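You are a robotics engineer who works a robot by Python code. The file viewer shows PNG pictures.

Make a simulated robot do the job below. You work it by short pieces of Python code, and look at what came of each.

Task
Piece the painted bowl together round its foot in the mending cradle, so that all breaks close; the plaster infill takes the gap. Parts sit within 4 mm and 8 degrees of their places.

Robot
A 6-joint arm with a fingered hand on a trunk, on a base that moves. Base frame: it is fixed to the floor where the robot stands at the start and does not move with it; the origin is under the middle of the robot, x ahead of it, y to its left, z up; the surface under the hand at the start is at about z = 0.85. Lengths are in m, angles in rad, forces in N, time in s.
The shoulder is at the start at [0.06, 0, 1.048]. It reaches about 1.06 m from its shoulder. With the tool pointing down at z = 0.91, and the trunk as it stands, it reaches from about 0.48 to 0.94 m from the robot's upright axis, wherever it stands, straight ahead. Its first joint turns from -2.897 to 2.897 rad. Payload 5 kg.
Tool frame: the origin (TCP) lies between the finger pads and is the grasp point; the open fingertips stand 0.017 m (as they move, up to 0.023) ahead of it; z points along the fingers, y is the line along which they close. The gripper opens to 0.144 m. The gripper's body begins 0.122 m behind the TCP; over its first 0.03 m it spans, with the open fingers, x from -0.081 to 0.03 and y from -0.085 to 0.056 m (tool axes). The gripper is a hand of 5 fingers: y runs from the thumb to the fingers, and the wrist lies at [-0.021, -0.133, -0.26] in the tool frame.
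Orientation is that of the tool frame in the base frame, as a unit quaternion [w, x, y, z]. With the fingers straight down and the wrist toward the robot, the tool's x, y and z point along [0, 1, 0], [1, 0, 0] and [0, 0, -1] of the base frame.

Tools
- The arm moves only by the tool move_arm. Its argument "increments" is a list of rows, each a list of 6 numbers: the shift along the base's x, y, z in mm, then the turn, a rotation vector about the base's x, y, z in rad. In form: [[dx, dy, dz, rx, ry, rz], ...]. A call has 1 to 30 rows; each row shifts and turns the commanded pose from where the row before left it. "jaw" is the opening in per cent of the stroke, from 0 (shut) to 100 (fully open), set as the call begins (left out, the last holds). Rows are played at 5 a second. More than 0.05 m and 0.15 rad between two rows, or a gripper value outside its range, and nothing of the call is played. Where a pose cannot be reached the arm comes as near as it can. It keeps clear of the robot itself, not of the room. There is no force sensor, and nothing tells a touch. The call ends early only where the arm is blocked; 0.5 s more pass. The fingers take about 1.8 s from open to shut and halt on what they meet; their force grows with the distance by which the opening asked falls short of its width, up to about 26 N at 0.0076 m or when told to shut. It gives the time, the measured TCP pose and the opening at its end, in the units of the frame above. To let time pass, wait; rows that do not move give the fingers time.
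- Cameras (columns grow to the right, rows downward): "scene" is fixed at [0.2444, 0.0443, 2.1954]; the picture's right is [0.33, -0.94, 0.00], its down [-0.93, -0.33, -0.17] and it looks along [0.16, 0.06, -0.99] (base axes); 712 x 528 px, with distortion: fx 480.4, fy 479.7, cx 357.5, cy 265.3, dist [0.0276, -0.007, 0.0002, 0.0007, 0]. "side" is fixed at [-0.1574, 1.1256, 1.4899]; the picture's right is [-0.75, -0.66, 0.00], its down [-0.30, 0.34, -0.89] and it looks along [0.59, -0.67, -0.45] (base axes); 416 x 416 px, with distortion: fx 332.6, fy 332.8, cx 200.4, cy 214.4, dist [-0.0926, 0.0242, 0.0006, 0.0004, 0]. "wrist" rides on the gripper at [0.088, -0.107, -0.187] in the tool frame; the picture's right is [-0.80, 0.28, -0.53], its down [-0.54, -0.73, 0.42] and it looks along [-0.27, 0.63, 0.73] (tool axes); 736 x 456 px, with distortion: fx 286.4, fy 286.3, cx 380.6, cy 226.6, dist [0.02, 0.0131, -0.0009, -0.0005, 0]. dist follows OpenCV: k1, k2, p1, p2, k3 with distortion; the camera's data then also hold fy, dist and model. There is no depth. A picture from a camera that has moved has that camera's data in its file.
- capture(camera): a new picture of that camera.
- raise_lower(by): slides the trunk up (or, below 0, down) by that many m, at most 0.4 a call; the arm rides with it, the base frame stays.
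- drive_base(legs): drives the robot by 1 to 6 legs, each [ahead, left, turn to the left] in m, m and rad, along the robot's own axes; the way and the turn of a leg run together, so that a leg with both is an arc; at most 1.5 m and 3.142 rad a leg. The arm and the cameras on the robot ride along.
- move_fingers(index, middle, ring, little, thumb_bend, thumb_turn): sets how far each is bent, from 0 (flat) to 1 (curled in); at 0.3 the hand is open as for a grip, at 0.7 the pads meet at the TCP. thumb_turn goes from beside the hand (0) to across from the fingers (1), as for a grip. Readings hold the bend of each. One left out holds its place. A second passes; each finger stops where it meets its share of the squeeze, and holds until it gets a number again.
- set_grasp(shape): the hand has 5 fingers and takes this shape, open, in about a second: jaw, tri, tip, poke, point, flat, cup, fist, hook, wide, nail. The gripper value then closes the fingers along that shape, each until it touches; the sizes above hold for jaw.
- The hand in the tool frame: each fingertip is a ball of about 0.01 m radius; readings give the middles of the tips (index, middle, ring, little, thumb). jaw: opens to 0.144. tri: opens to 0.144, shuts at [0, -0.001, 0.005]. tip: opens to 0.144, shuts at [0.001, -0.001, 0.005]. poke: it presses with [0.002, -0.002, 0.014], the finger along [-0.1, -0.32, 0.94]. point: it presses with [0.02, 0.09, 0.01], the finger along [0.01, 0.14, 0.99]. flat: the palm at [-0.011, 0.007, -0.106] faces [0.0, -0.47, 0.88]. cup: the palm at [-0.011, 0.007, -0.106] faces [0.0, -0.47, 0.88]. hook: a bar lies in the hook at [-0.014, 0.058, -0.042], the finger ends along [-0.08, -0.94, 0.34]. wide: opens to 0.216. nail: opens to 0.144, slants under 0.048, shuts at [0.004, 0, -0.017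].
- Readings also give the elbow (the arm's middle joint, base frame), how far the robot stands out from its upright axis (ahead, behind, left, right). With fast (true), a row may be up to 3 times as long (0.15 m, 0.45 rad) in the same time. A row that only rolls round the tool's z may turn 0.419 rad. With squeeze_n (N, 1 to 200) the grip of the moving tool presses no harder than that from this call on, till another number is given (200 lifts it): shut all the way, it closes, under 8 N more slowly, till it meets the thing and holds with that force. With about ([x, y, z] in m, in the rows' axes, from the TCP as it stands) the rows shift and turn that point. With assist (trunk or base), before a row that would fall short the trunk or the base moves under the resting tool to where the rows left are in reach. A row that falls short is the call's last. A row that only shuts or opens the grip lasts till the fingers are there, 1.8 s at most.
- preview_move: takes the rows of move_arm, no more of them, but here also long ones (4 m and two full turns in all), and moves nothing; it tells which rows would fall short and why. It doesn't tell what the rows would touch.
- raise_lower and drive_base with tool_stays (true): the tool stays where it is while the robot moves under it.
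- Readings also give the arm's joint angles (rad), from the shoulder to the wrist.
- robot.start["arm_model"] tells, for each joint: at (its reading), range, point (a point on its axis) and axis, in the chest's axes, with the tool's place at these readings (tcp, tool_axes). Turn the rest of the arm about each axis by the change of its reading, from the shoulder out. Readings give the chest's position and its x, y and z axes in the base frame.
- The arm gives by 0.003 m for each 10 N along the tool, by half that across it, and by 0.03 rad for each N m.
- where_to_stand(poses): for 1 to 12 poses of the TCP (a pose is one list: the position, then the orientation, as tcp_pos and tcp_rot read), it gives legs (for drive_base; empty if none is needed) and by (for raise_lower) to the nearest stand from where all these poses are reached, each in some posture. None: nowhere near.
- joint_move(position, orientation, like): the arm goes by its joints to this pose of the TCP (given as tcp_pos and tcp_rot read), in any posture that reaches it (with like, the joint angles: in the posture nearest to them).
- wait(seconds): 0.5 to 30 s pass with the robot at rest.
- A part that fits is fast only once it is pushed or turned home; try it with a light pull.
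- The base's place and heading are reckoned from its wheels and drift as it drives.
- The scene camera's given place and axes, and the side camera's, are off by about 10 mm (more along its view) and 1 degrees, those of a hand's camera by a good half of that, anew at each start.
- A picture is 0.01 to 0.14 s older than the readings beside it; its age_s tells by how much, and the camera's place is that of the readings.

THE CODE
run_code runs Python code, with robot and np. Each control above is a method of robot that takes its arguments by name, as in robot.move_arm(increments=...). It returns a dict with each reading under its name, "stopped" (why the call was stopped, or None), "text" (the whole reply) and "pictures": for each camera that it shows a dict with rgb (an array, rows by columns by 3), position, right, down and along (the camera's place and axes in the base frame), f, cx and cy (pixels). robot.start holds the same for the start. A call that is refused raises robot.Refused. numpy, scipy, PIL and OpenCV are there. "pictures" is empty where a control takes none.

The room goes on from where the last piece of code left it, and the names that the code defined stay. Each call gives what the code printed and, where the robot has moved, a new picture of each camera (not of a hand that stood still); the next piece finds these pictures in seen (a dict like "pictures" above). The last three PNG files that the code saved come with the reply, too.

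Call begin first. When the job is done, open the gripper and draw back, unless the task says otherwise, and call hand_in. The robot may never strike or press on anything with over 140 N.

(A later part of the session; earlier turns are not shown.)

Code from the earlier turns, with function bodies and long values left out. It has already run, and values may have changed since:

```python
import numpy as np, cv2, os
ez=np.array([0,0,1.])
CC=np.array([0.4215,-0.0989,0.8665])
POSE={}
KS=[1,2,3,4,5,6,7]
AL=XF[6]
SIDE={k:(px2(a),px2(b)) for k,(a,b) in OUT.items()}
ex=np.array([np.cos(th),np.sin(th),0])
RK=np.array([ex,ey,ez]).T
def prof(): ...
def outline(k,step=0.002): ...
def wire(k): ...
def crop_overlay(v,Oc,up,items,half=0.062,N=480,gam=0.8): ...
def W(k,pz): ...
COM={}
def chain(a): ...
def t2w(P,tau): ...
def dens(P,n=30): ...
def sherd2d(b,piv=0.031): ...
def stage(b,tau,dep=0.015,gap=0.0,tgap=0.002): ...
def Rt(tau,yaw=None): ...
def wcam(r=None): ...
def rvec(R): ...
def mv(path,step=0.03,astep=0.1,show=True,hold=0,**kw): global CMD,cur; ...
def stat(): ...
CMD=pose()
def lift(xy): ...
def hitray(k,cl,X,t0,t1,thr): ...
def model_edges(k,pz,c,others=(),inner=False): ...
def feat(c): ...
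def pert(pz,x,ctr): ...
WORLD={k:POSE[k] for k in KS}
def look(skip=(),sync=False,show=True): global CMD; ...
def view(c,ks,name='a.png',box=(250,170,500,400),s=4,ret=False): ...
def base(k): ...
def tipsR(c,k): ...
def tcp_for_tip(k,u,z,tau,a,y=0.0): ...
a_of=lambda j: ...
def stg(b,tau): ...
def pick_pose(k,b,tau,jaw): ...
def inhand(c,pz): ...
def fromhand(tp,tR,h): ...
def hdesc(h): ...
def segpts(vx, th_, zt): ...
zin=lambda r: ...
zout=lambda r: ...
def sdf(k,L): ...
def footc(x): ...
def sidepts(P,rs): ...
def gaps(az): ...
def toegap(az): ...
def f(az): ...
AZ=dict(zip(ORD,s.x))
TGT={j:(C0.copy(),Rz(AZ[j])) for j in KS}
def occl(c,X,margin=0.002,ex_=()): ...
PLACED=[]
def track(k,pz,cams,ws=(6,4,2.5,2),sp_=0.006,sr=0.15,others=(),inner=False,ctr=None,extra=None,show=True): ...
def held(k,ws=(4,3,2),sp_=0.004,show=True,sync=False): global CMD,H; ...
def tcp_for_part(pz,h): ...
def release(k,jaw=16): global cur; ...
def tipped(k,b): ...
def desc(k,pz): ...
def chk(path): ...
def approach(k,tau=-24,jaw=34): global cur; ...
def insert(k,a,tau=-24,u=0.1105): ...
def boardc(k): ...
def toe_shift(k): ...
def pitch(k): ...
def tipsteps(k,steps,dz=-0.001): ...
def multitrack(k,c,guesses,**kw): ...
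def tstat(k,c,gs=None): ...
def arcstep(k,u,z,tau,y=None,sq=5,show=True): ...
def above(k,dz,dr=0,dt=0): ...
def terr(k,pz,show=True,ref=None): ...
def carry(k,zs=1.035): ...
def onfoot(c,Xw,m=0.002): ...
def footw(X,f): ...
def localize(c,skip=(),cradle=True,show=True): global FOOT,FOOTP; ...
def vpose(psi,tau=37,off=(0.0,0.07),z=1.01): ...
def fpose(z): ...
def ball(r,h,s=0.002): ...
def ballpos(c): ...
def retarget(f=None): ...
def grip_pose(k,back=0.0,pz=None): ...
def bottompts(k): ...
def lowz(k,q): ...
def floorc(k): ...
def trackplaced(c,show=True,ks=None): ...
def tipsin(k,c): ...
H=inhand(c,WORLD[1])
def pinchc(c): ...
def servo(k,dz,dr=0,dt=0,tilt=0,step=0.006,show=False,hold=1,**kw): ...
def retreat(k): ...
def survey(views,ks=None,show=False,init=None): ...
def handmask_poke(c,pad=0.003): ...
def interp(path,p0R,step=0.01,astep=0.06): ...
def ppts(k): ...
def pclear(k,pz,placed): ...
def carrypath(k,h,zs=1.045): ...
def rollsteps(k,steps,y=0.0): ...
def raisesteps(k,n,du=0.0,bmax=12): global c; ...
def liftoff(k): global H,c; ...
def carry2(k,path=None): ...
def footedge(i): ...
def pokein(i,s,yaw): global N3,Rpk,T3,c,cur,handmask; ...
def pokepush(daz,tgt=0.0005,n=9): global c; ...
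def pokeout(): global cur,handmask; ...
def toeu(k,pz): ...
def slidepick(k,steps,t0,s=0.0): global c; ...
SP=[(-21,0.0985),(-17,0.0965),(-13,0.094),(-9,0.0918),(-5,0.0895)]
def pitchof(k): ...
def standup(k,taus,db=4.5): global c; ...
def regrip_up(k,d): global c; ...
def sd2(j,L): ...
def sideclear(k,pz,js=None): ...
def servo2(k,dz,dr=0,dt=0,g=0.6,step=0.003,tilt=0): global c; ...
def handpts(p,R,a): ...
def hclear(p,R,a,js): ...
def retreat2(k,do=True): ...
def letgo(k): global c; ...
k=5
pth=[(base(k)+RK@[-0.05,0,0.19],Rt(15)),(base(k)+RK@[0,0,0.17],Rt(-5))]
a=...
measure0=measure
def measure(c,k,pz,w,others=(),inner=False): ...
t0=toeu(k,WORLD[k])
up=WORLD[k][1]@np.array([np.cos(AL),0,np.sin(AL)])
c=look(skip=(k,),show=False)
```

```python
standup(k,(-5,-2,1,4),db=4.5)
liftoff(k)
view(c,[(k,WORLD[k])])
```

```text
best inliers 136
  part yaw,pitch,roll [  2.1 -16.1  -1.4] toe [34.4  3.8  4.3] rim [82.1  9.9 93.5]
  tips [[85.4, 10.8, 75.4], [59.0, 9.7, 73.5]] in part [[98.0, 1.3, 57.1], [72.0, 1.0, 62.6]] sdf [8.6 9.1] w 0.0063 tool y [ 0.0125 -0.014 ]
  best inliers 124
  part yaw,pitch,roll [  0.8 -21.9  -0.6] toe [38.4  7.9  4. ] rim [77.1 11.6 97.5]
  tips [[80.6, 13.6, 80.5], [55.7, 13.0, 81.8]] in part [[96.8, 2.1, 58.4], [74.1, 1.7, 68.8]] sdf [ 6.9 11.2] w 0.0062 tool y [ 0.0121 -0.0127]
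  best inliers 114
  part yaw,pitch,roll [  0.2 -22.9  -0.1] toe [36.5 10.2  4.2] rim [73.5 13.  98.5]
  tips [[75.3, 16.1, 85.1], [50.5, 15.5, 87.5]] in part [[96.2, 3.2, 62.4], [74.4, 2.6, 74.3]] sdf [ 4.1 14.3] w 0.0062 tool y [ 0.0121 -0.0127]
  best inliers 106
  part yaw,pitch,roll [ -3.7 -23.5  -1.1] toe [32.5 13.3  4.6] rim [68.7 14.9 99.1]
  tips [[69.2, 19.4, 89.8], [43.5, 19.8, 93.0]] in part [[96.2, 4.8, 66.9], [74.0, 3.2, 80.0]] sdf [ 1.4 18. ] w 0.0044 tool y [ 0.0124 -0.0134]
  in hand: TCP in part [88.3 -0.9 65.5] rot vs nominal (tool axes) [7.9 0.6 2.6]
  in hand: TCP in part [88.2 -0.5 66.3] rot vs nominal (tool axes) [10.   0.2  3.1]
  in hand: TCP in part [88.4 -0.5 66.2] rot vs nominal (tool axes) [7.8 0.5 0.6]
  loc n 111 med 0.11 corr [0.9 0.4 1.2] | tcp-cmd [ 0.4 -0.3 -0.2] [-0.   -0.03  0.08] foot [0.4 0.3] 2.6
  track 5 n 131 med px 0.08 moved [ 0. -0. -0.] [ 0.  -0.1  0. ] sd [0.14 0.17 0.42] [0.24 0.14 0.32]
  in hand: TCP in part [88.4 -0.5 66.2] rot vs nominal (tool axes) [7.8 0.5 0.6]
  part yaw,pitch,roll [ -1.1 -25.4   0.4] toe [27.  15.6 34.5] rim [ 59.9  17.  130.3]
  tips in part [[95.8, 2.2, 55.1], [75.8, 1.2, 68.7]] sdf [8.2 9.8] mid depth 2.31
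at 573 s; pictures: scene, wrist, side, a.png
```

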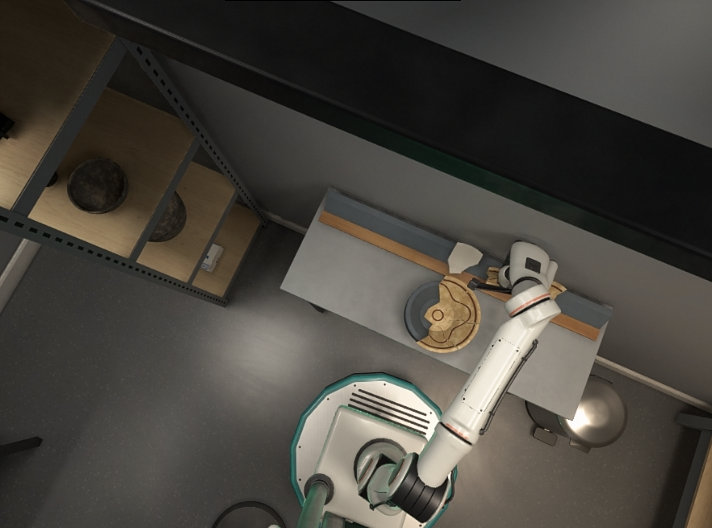

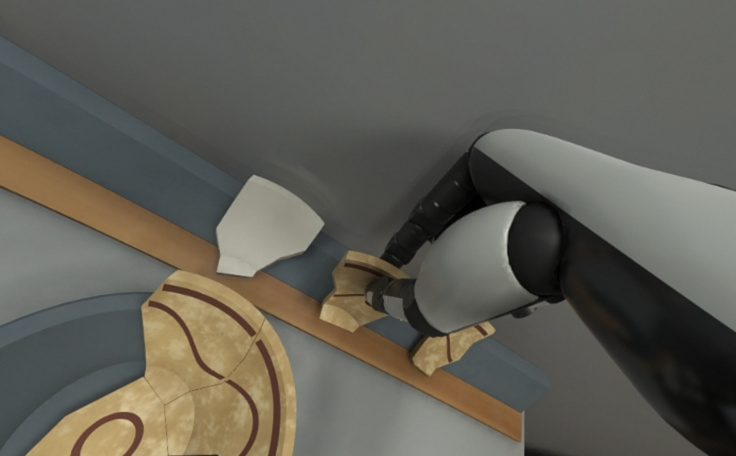

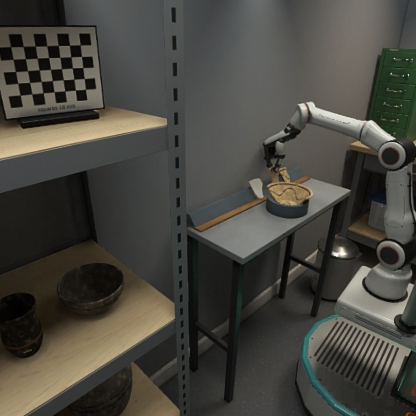

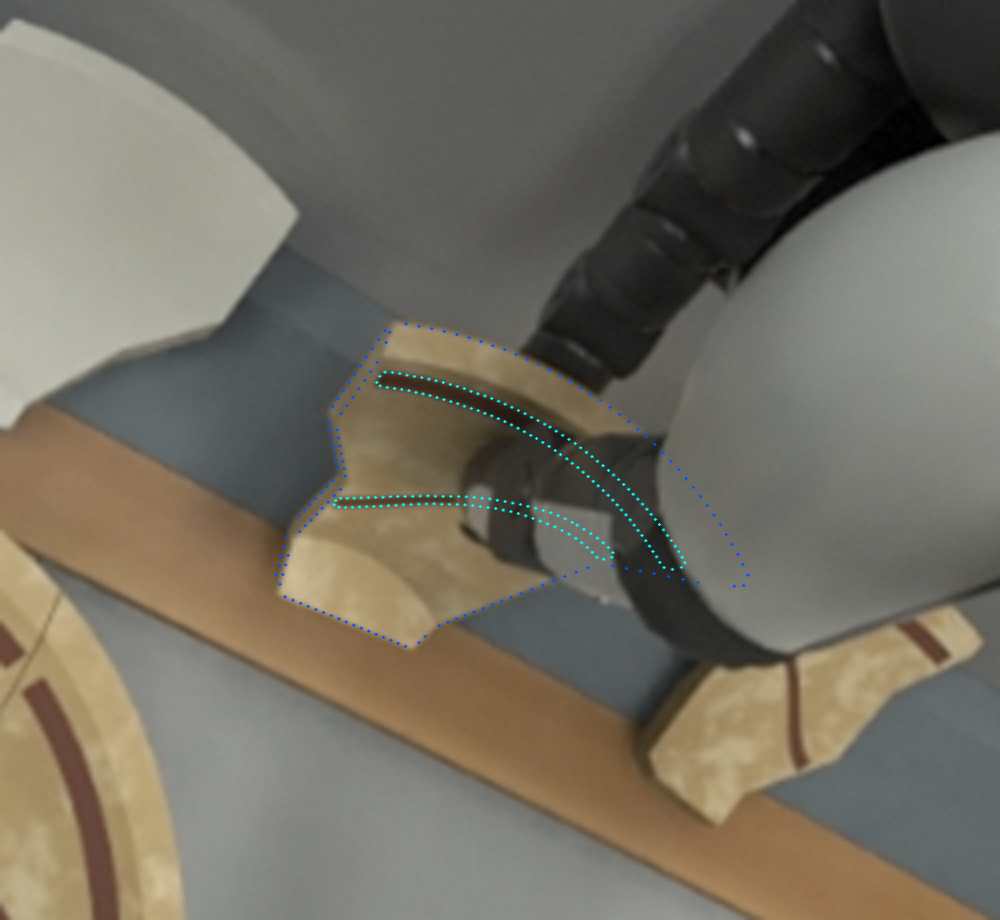

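```python
mv([(base(k)+RK@[0.045,0.005,0.165],Rt(5))],step=0.01,hold=1,show=False)
cur=robot.raise_lower(by=0.11,tool_stays=True); print(cur['stopped'],cur['trunk travel left (down, up)'])
c=held(k,sync=True)
c=carry2(k)
print(cur['joint angles'])
view(c,[(k,WORLD[k])],box=(220,170,500,440))
for dr,dt in [(0,0),(0,0.0005),(0,0.001),(0.001,0.001),(0.001,0.002),(0.002,0.001),(0.002,0.002)]: print(dr,dt,sideclear(k,above(k,0,dr,dt)))
```

```text
None [-0.347, 0.243]
  loc n 169 med 0.10 corr [-1.1  0.6  0.4] | tcp-cmd [-0.1 -0.3  1.1] [0.11 0.3  0.18] foot [0.3 0.3] 2.2
  track 5 n 129 med px 0.11 moved [ 0.4 -0.1  0. ] [-0.  -0.8  0.4] sd [0.14 0.19 0.45] [0.25 0.15 0.34]
  in hand: TCP in part [88.4 -0.4 66.1] rot vs nominal (tool axes) [7.  0.5 0.2]
clear 20.0
  in hand: TCP in part [88.2  1.7 65.8] rot vs nominal (tool axes) [ 5.2  2.5 -0.6]
  loc n 167 med 0.06 corr [-0.2 -0.2  0.1] | tcp-cmd [ 0.5 -0.3 -0.4] [ 0.37 -0.21 -0.04] foot [0.3 0.3] 2.4
  track 5 n 103 med px 0.11 moved [ 0.6  1.3 -1.3] [ 2.3 -3.1  3.5] sd [0.19 0.22 0.6 ] [0.22 0.38 0.42]
  in hand: TCP in part [88.7 -0.1 65.9] rot vs nominal (tool axes) [ 1.4  0.2 -3.4]
  vs place 5 (rad,tan,up): toe [ 7.1 -1.9 48.8] com [ 3.7 -1.  52.7] rim [-0.2 -0.6 55.9] rot [ 1.9 -6.   3.1]
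[-0.113, 0.298, 0.0, 1.335, -0.435, 1.681, -1.147]
0 0 {2: [-0.4, -0.9, -1.2], 'f': 0.1}
0 0.0005 {2: [0.2, -0.4, -0.9], 'f': 0.1}
0 0.001 {2: [0.7, 0.3, -0.7], 'f': 0.2}
0.001 0.001 {2: [0.8, 0.4, 0.3], 'f': 1.1}
0.001 0.002 {2: [1.8, 1.4, 0.8], 'f': 1.3}
0.002 0.001 {2: [1.0, 0.7, 0.6], 'f': 2.1}
0.002 0.002 {2: [1.9, 1.6, 1.6], 'f': 2.3}
at 584 s; pictures: scene, wrist, side, a.png
```

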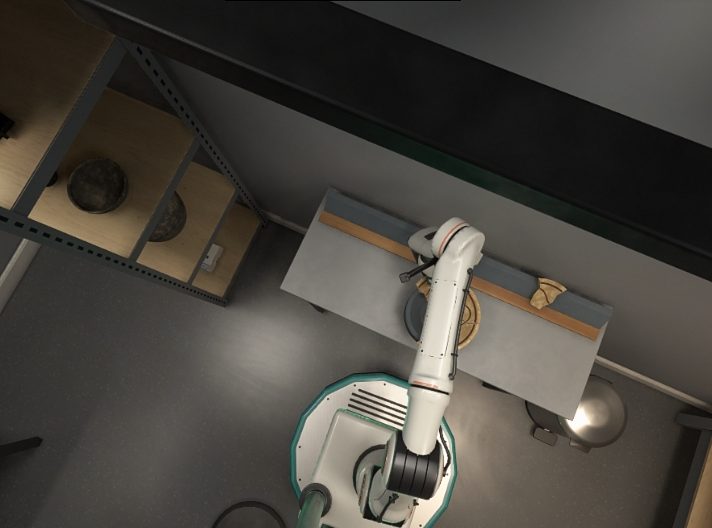

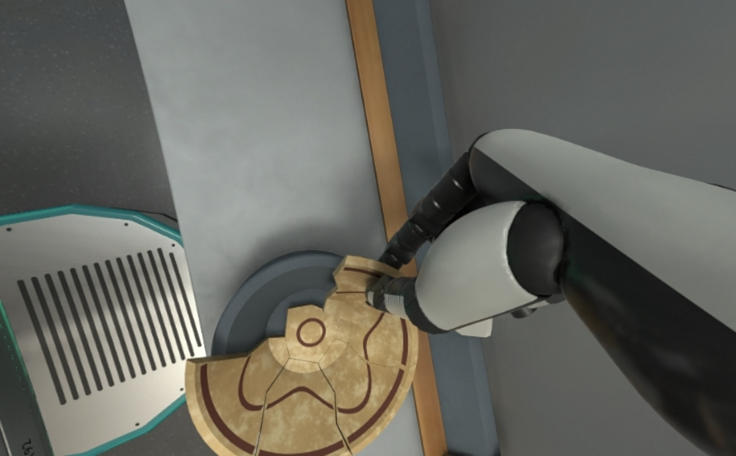

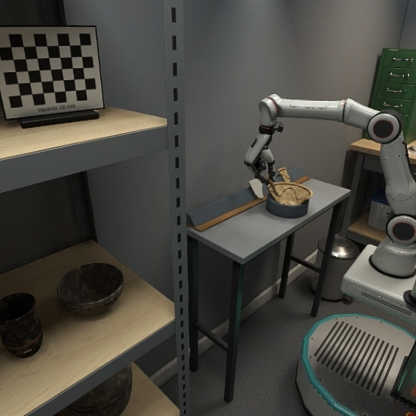

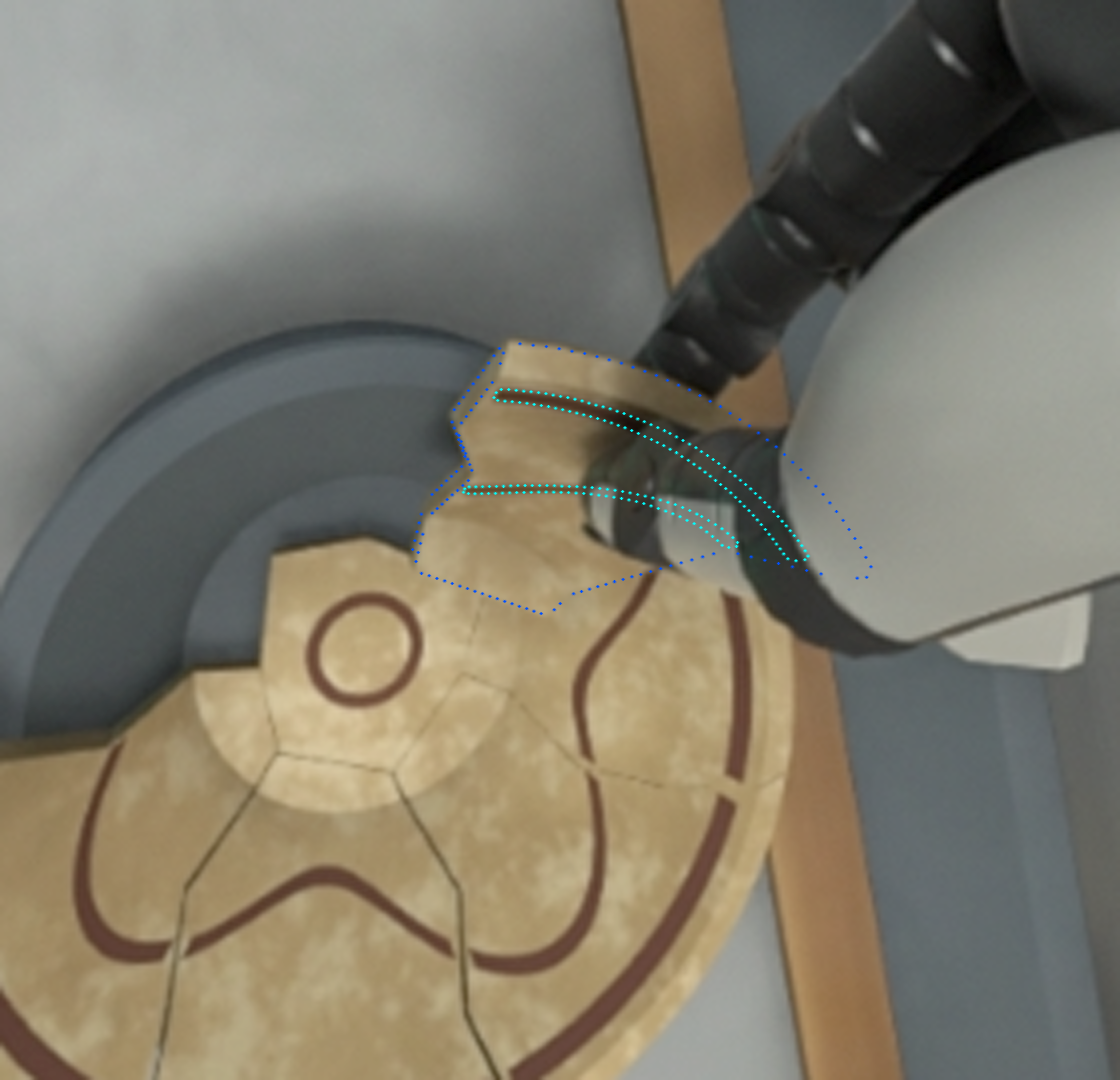

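```python
c=servo(k,0.040,0.001,0.0025)
c=servo2(k,0.026,0.001,0.0025,step=0.006)
c=servo2(k,0.015,0.001,0.0025,step=0.005)
c=servo2(k,0.009,0.0012,0.0022,step=0.004)
view(c,[(k,WORLD[k])],box=(280,220,460,400),s=6)
```

```text
vs place 5 (rad,tan,up): toe [ 0.8  4.  39.1] com [ 1.2  3.7 38.6] rim [ 1.6  3.6 38.2] rot [-0.5  0.7 -0.8]
     low 38.8 foot [0.3 0.3] 2.1   in hand: TCP in part [88.7  0.1 67.4] rot vs nominal (tool axes) [ 1.9  0.4 -2.5]
  vs place 5 (rad,tan,up): toe [ 0.3  2.4 25.3] com [ 0.1  2.6 25.5] rim [-0.1  2.9 25.7] rot [-0.2 -0.4  0.2]
     low 25.2 foot [0.3 0.4] 2.3   in hand: TCP in part [88.6  0.  67.4] rot vs nominal (tool axes) [ 1.7  0.1 -2.5]
     side {2: [2.2, 1.9, 0.2], 'f': 0.7}
  vs place 5 (rad,tan,up): toe [ 0.2  0.9 15.5] com [ 0.2  1.3 15.4] rim [ 0.3  1.7 15.4] rot [-0.4  0.1  0.3]
     low 15.3 foot [0.3 0.3] 2.2   in hand: TCP in part [88.6 -0.  67.3] rot vs nominal (tool axes) [ 1.6 -0.2 -2.4]
     side {2: [0.8, 0.7, 0.1], 'f': 0.6}
  vs place 5 (rad,tan,up): toe [1.  3.6 8.5] com [1.  3.3 8.6] rim [0.9 3.1 8.7] rot [ 0.1 -0.1 -0.3]
     low 8.5 foot [0.3 0.3] 2.0   in hand: TCP in part [88.6  0.  67.3] rot vs nominal (tool axes) [ 1.6 -0.2 -2.4]
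     side {2: [3.3, 2.7, 1.0], 'f': 1.6}
at 588 s; pictures: scene, wrist, side, a.png
```

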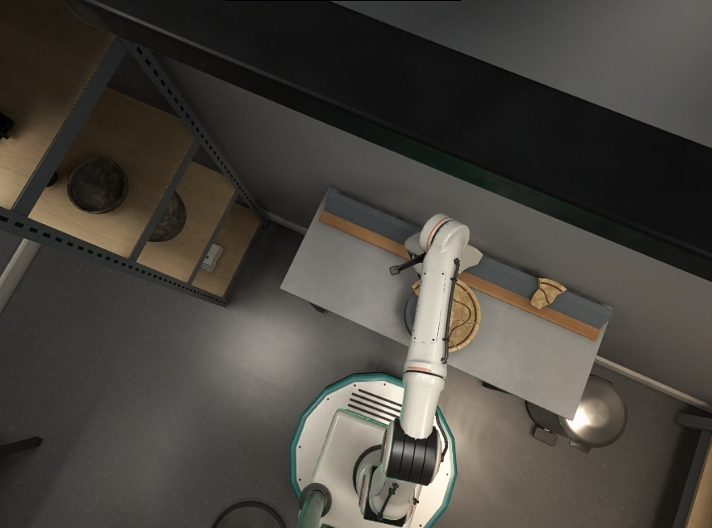

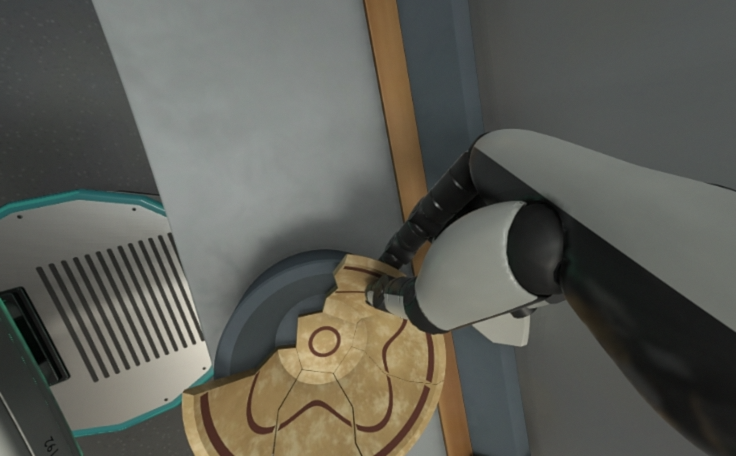

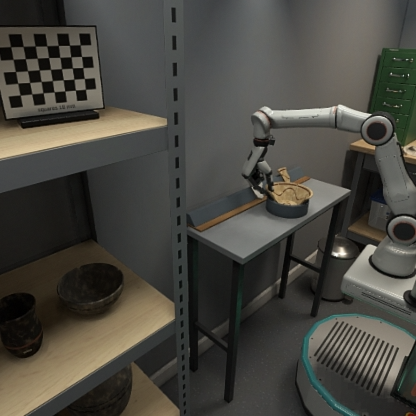

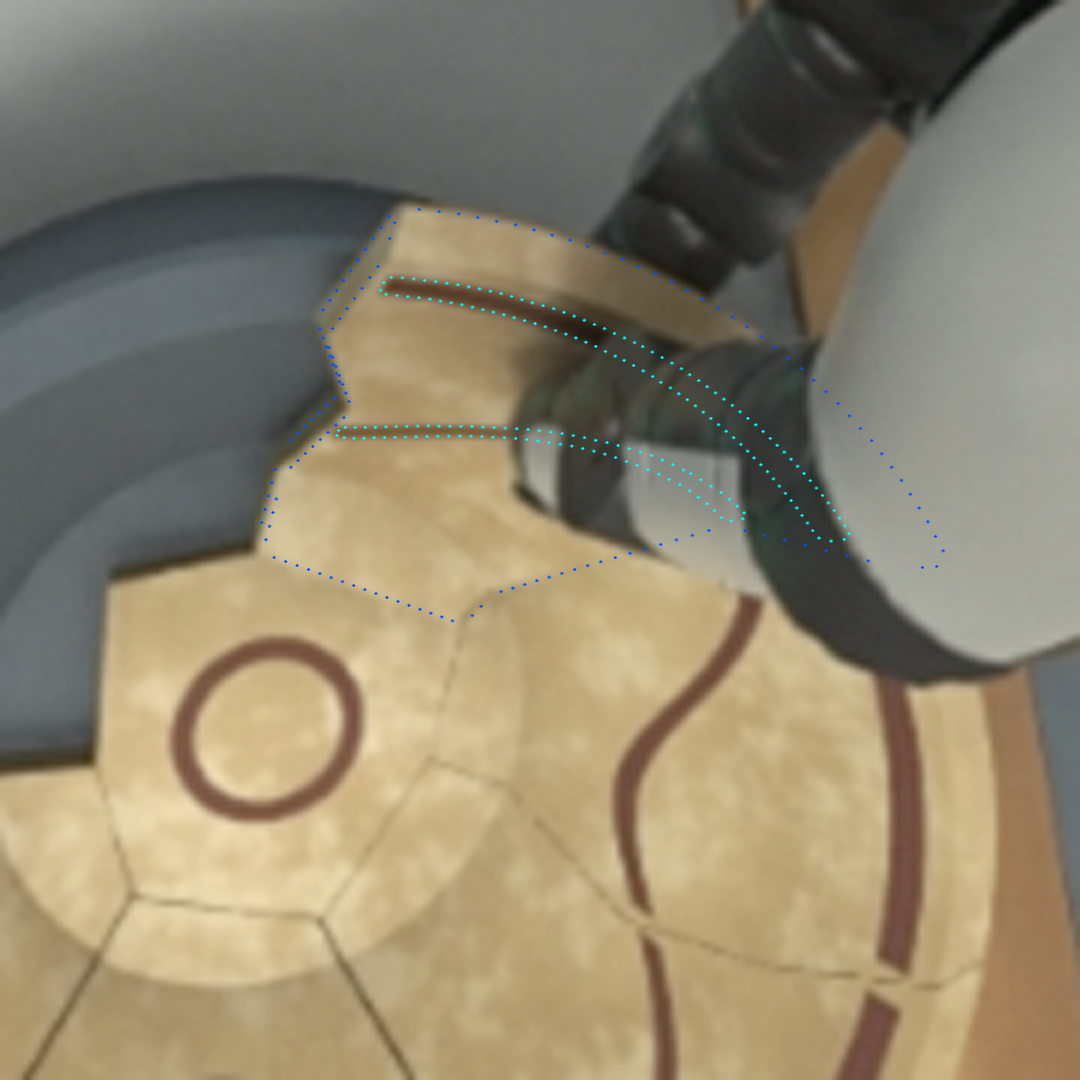

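```python
c=servo2(k,0.0042,0.001,0.0015)
c=servo2(k,0.0018,0.0006,0.001,step=0.002)
view(c,[],box=(280,220,460,400),s=6)
```

```text
vs place 5 (rad,tan,up): toe [1.9 2.2 4.6] com [1.8 2.4 4.7] rim [1.7 2.5 4.8] rot [ 0.  -0.1  0.3]
     low 4.6 foot [0.2 0.3] 2.2   in hand: TCP in part [88.6  0.  67.3] rot vs nominal (tool axes) [ 1.5 -0.3 -2.4]
     side {2: [2.2, 1.9, 1.9], 'f': 2.4}
  vs place 5 (rad,tan,up): toe [0.2 1.  2.5] com [0.5 0.9 2.1] rim [0.8 1.  1.9] rot [-1.   0.5 -0.9]
     low 2.0 foot [0.3 0.3] 2.2   in hand: TCP in part [88.5  0.3 68. ] rot vs nominal (tool axes) [ 2.  -0.5 -1.4]
     side {2: [0.5, 0.3, -0.7], 'f': 0.1}
at 590 s; pictures: scene, wrist, side, a.png
```

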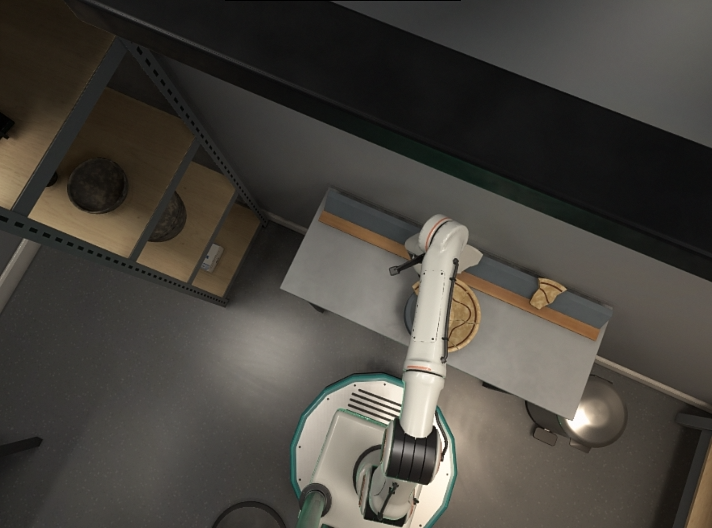

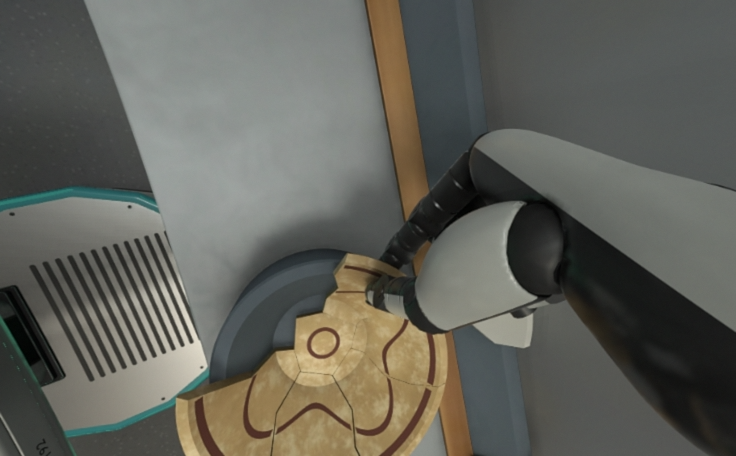

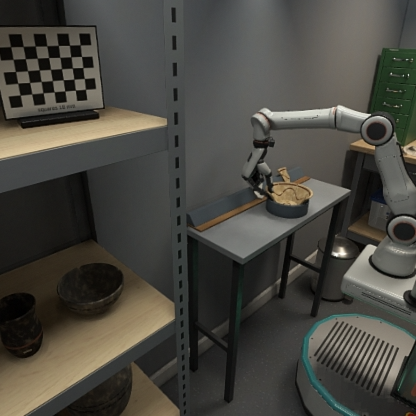

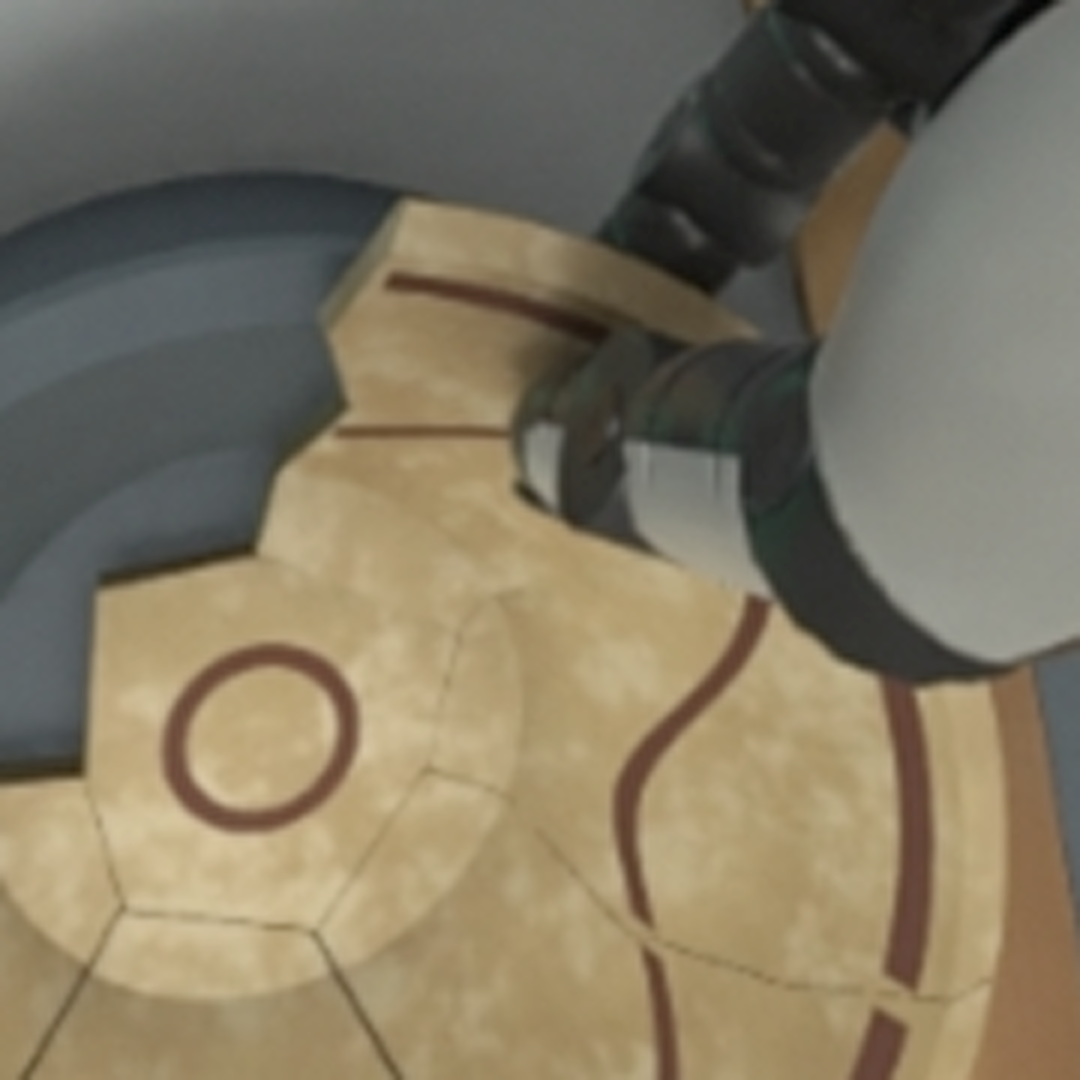

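```python
mv([(CMD[0]-ez*0.001,CMD[1])],step=0.002,hold=1,show=False); c=held(k,sync=True,show=False); terr(k,WORLD[k]); hdesc(H)
letgo(k)
cams=survey([vpose(30,20,(0.03,0.07)),vpose(-20,20,(0.03,0.08))],init=[k])
c=cams[-1]
view(c,[],box=(180,120,430,340))
```

```text
vs place 5 (rad,tan,up): toe [0.2 1.1 1.6] com [0.6 1.1 1.1] rim [1.1 1.3 0.6] rot [-0.9  0.7 -0.6]
  in hand: TCP in part [88.5  0.3 68. ] rot vs nominal (tool axes) [ 2.2 -0.4 -1.8]
  vs place 5 (rad,tan,up): toe [0.9 1.1 1.7] com [0.6 1.3 2.1] rim [0.2 1.5 2.5] rot [-0.3 -0.6  0.1]
foot [0.3 0.3]
foot [0.2 0.3] 0.0099
[(np.float64(9.7), np.float64(33.8)), (np.float64(9.8), np.float64(33.5)), (np.float64(7.0), np.float64(33.2)), (np.float64(4.2), np.float64(32.8)), (np.float64(2.8), np.float64(33.2)), (np.float64(2.4), np.float64(33.5)), (np.float64(5.3), np.float64(33.8)), (np.float64(11.6), np.float64(35.9)), (np.float64(17.9), np.float64(38.0)), (20.0, np.float64(40.0)), (20.0, np.float64(42.1))]
foot [0.4 0.4] 2.3
  vs place 7 (rad,tan,up): toe [-1.  -0.1  0.1] com [-0.5  0.3 -0.7] rim [ 0.2  0.6 -1.3] rot [0.2 1.1 0.7]
  vs place 1 (rad,tan,up): toe [-1.2 -1.1  0.7] com [-0.4 -0.4 -0.2] rim [ 0.3  0.1 -1. ] rot [-0.6  1.4  0.5]
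  vs place 3 (rad,tan,up): toe [-1.2  0.3  0.7] com [-0.8  0.8  0. ] rim [-0.2  1.3 -0.5] rot [-0.3  0.9  0.5]
  vs place 2 (rad,tan,up): toe [-0.9  0.4  0.1] com [-0.5  0.8 -0.4] rim [-0.1  1.2 -0.7] rot [0.4 0.7 1. ]
  vs place 5 (rad,tan,up): toe [-0.   0.4 -0.7] com [ 0.1  1.  -0.8] rim [ 0.2  1.6 -1. ] rot [-0.4  0.2  0.6]
at 608 s; pictures: scene, wrist, side, a.png
```

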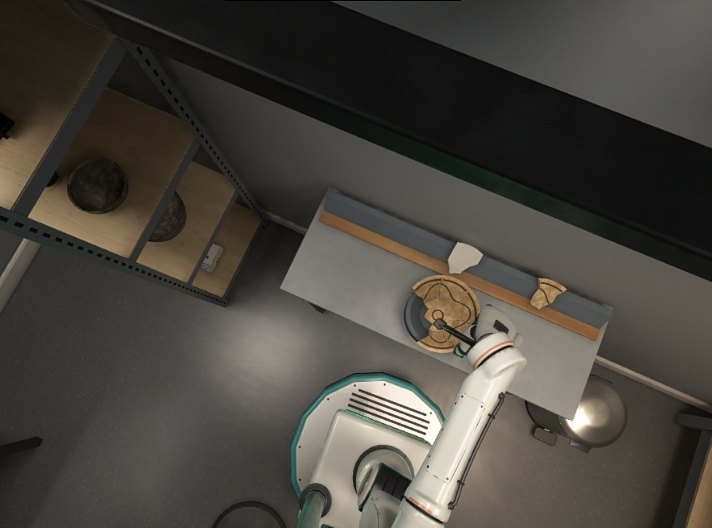

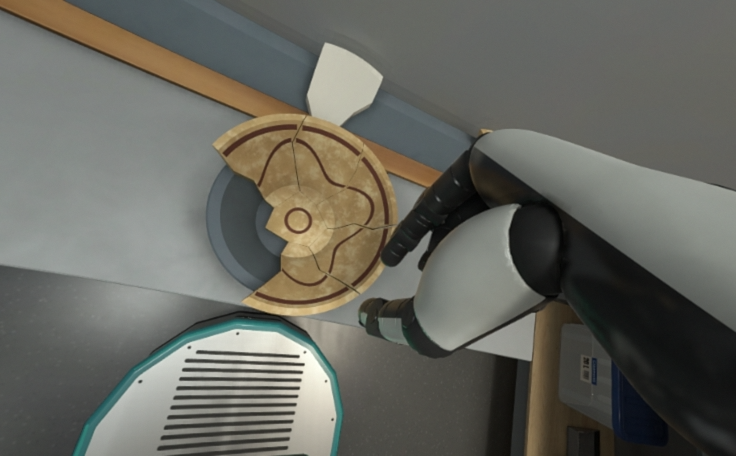

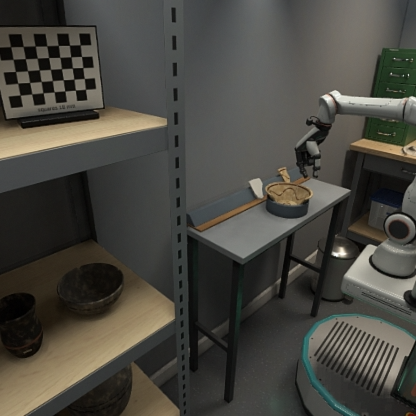

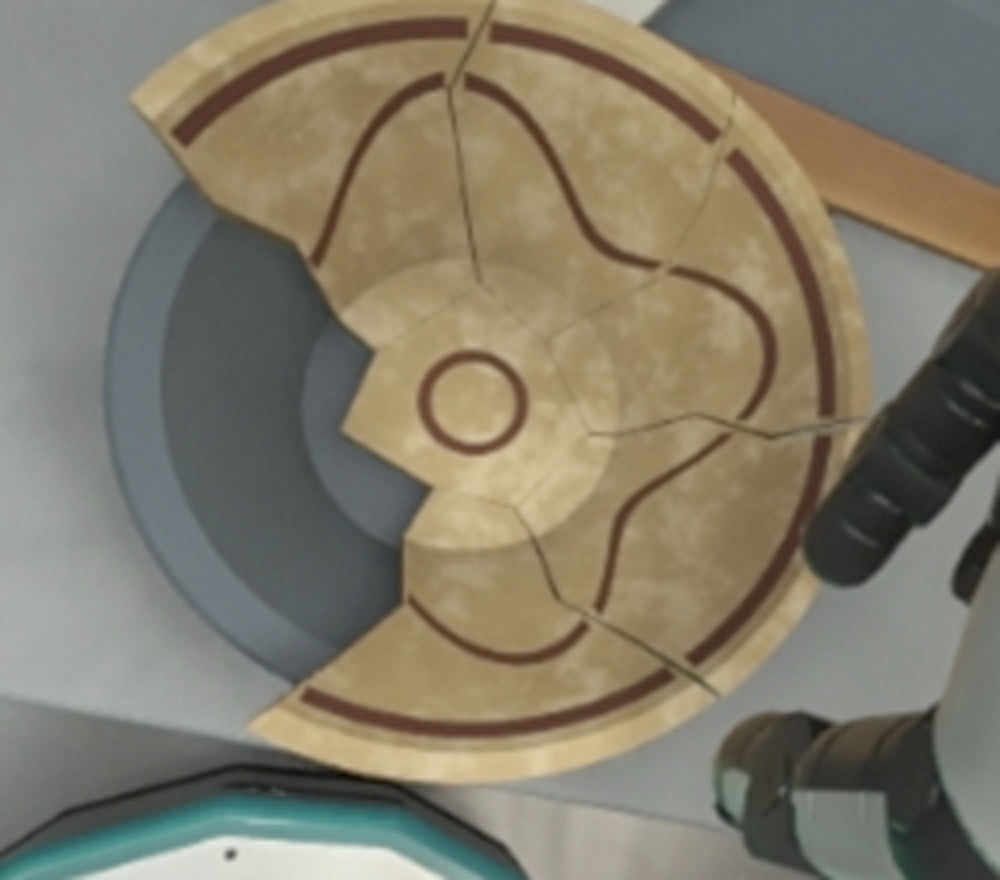

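```python
for j in PLACED: print(j,sideclear(j,WORLD[j],[i for i in PLACED if i!=j]))
print('nominal')
W0=dict(WORLD)
for j in KS: WORLD[j]=TGT[j]
for j in KS: print(j,sideclear(j,TGT[j],[i for i in KS if i!=j]))
for dr in (0,0.001,0.002,0.003,0.005):
    print(dr,sideclear(4,above(4,0,dr,0),[6,1]))
WORLD.update(W0)
for dr,dt in [(0,0),(0,0.0005),(0,0.001),(0.001,0.001),(0.001,0.002),(0.002,0.002)]: print(6,dr,dt,sideclear(6,above(6,0,dr,dt)))
for dr,dt in [(0,0),(0,-0.0005),(0,-0.001),(0.001,-0.001)]: print(4,dr,dt,sideclear(4,above(4,0,dr,dt)))
print((np.array(SIDE[4])*1000).round(1).tolist())
```

```text
7 {1: [0.2, 0.0, 0.6], 3: [-0.4, -0.3, 0.5], 'f': -0.2}
1 {7: [0.3, 0.0, 0.5], 'f': -0.3}
3 {7: [-0.5, -0.3, 0.4], 2: [0.1, -0.5, -0.3], 'f': -0.5}
2 {3: [-0.0, -0.5, -0.3], 5: [-0.3, -0.3, 0.2], 'f': -0.2}
5 {2: [-0.3, -0.2, 0.3], 'f': 0.2}
nominal
1 {4: [0.7, 0.3, 0.1], 7: [0.5, 0.3, 0.5], 'f': 0.6}
2 {3: [0.6, 0.3, 0.2], 5: [0.5, 0.4, -0.1], 'f': 0.6}
3 {2: [0.6, 0.2, 0.1], 7: [0.5, 0.4, 0.2], 'f': 0.6}
4 {1: [0.7, 0.3, 0.2], 6: [0.4, 0.5, 0.5], 'f': 0.1}
5 {2: [0.7, 0.4, -0.2], 6: [0.6, 0.3, 0.2], 'f': -0.0}
6 {4: [0.4, 0.4, 0.4], 5: [0.5, 0.2, 0.2], 'f': 0.0}
7 {1: [0.5, 0.3, 0.5], 3: [0.6, 0.5, 0.2], 'f': 0.7}
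0 {6: [0.4, 0.5, 0.5], 1: [0.7, 0.3, 0.2], 'f': 0.1}
0.001 {6: [0.6, 1.1, 0.5], 1: [1.3, 0.4, 0.0], 'f': 1.1}
0.002 {6: [0.6, 1.7, 0.5], 1: [1.7, 0.4, -0.0], 'f': 2.0}
0.003 {6: [0.7, 2.4, 0.5], 1: [2.1, 0.4, -0.1], 'f': 2.9}
0.005 {6: [0.8, 3.5, 0.6], 1: [2.8, 0.3, -0.3], 'f': 4.8}
6 0 0 {5: [-0.3, -0.9, -1.3], 'f': 0.0}
6 0 0.0005 {5: [0.3, -0.5, -0.8], 'f': -0.0}
6 0 0.001 {5: [0.7, -0.1, -0.5], 'f': -0.1}
6 0.001 0.001 {5: [1.3, 0.5, 0.1], 'f': 0.9}
6 0.001 0.002 {5: [2.1, 1.5, 1.0], 'f': 0.7}
6 0.002 0.002 {5: [2.7, 1.4, 1.3], 'f': 1.7}
4 0 0 {1: [-0.8, -0.6, 0.2], 'f': 0.1}
4 0 -0.0005 {1: [-0.4, -0.3, 0.7], 'f': -0.0}
4 0 -0.001 {1: [0.3, 0.2, 1.2], 'f': -0.2}
4 0.001 -0.001 {1: [0.7, 0.7, 1.2], 'f': 0.7}
[[[94.3, 32.6], [71.0, 34.2], [51.4, 34.7], [39.3, 20.6], [24.2, 14.2]], [[90.7, -41.7], [66.5, -41.0], [56.4, -25.7], [41.7, -14.8], [35.1, -14.5]]]
at 608 s; pictures: none, as the robot has not moved
```

```python
k=6
pth=[(base(k)+RK@[-0.06,0.05,0.19],Rt(15)),(base(k)+RK@[0,0,0.17],Rt(-5)),tcp_for_tip(k,0.085,0.15,-24,0.034),tcp_for_tip(k,0.1105,0.0605,-24,0.034)]
if chk(pth):
    mv(pth[:2],show=False,squeeze_n=10)
    c,a=approach(k)
    desc(k,POSE[k]); print(cur['joint angles'])
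    c=insert(k,a)
    view(c,[(k,WORLD[k])])
```

```text
loc n 149 med 0.14 corr [ 0.2  0.7 -0.2] | tcp-cmd [ 0.7  1.1 -1.2] [-0.13 -0.06  0.18] foot [0.4 0.4] 2.3
[[106.9, 1.3, 104.7], [43.4, -0.5, 77.7]] 0.0342
  loc n 135 med 0.17 corr [ 0.2  0.6 -1.1] | tcp-cmd [-0.7 -1.4  0.1] [ 0.15 -0.21 -0.02] foot [0.4 0.4] 2.3
[[112.0, -1.5, 92.0], [48.5, -2.9, 64.9]]
  part yaw,pitch,roll [ 0.3  0.4 -0.3] toe [32.3  4.4  2.6] rim [100.4   0.8  74.6]
[0.562, 0.112, 0.0, 1.957, 1.314, 0.492, -1.799]
[[111.0, 0.5, 61.0], [47.5, -1.0, 33.9]]
  track 6 n 117 med px 0.20 moved [-0.5  0.2  0.2] [-0.2 -0.  -0.4] sd [0.61 0.27 0.35] [0.7  0.67 1.21]
  part yaw,pitch,roll [-0.1  0.3 -0.5] toe [31.9  4.7  2.7] rim [99.8  0.9 74.7]
at 616 s; pictures: scene, wrist, side, a.png
```

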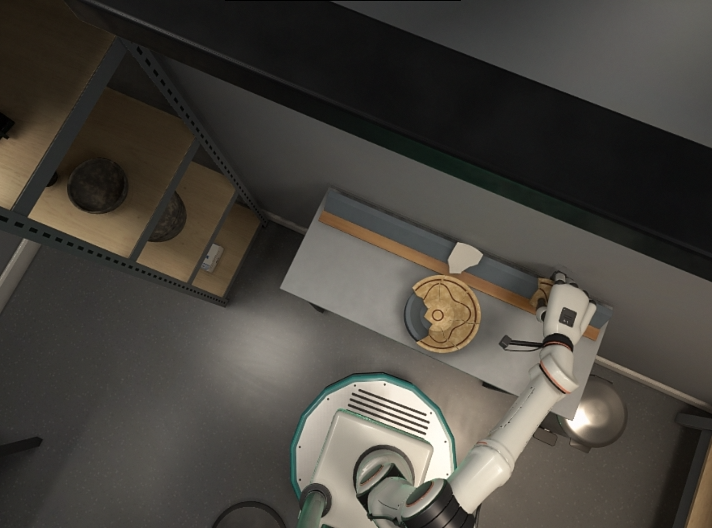

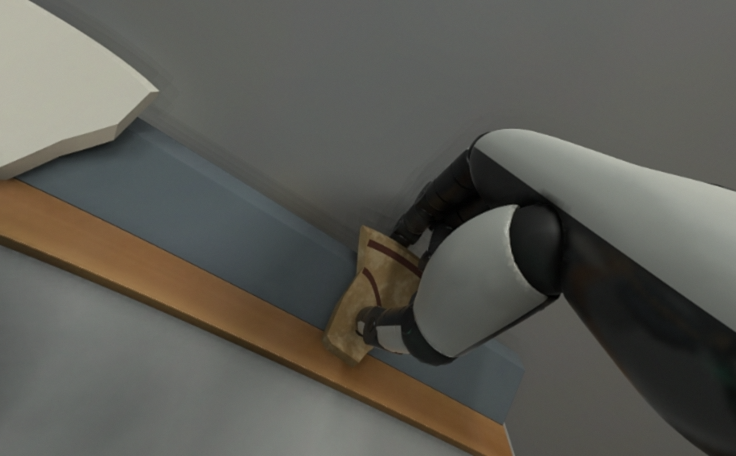

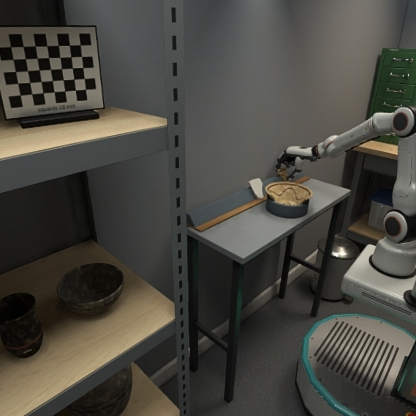

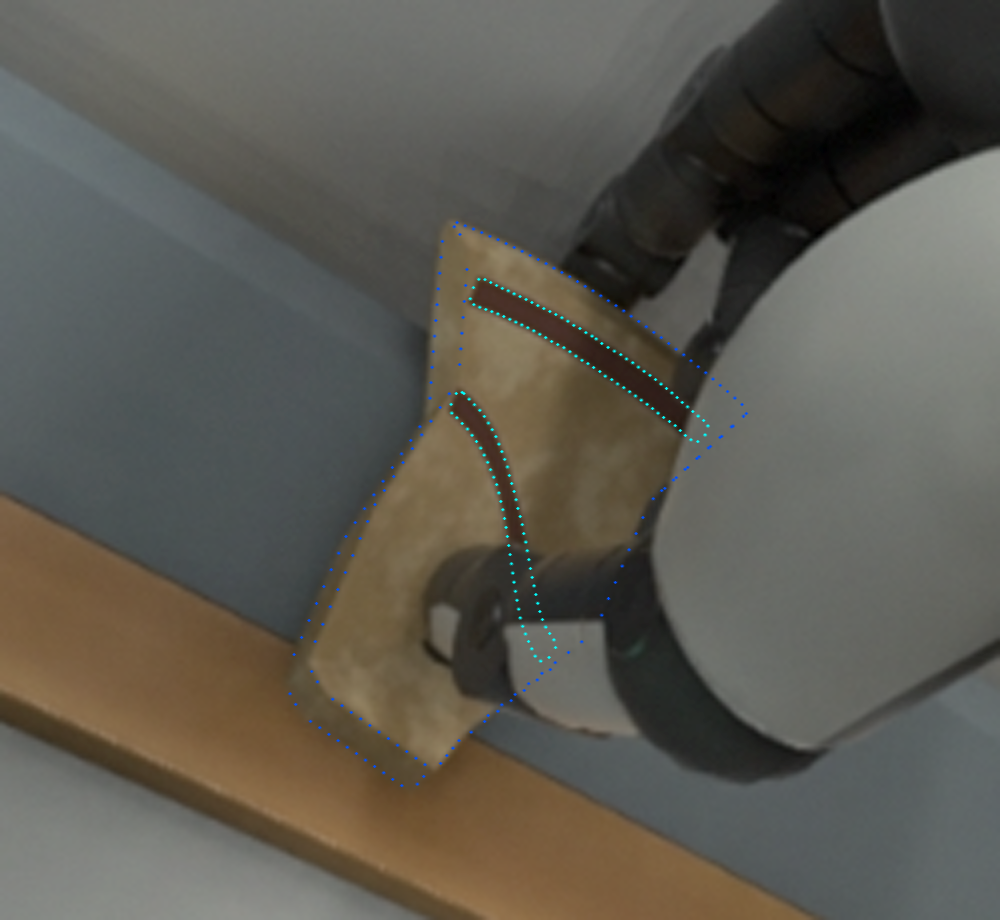

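```python
t0=toeu(k,WORLD[k]); Y0=((WORLD[k][0]+WORLD[k][1]@[0.095,0,0.063]-base(k))@RK)[1]
s_=slidepick(k,SP,t0)
view(c,[(k,WORLD[k])])
```

```text
best inliers 100
-21 b 0 jaw 31 [[108.7, -0.6, 62.2], [46.3, -0.3, 38.7]] 0.0443 slide 0.0   part yaw,pitch,roll [-0.3 -0.4 -0.5] toe [33.   4.8  3.4] rim [100.    0.9  76.3]
  best inliers 112
-17 b 2 jaw 23 [[99.2, -0.9, 63.3], [58.6, -2.6, 51.4]] 0.0314 slide -5.6   part yaw,pitch,roll [ 0.9 -0.5 -0.2] toe [26.2  3.5  3.2] rim [93.2  0.6 76.2]
  best inliers 104
-13 b 0 jaw 22 [[96.5, 0.2, 59.6], [55.2, -1.4, 50.6]] 0.0325 slide -7.9   part yaw,pitch,roll [ 1.2 -0.1 -0. ] toe [24.   4.7  3. ] rim [91.6  1.8 75.5]
  best inliers 110
-9 b 0 jaw 18 [[94.6, 1.2, 58.5], [57.1, 0.6, 54.6]] 0.0229 slide -6.8   part yaw,pitch,roll [ 2.2 -1.7 -0.5] toe [25.1  4.1  3. ] rim [90.6  3.  77.4]
  best inliers 104
-5 b 2 jaw 14 [[93.0, 0.8, 60.1], [60.2, 0.4, 60.3]] 0.0139 slide 0.0   part yaw,pitch,roll [ 2.1 -9.3 -1.8] toe [34.4  4.   3. ] rim [89.5  4.  85.5]
  tips in part [[99.1, -2.6, 49.7], [66.8, -1.8, 55.2]] sdf [14.   8.7] mid depth 5.76
at 622 s; pictures: scene, wrist, side, a.png
```

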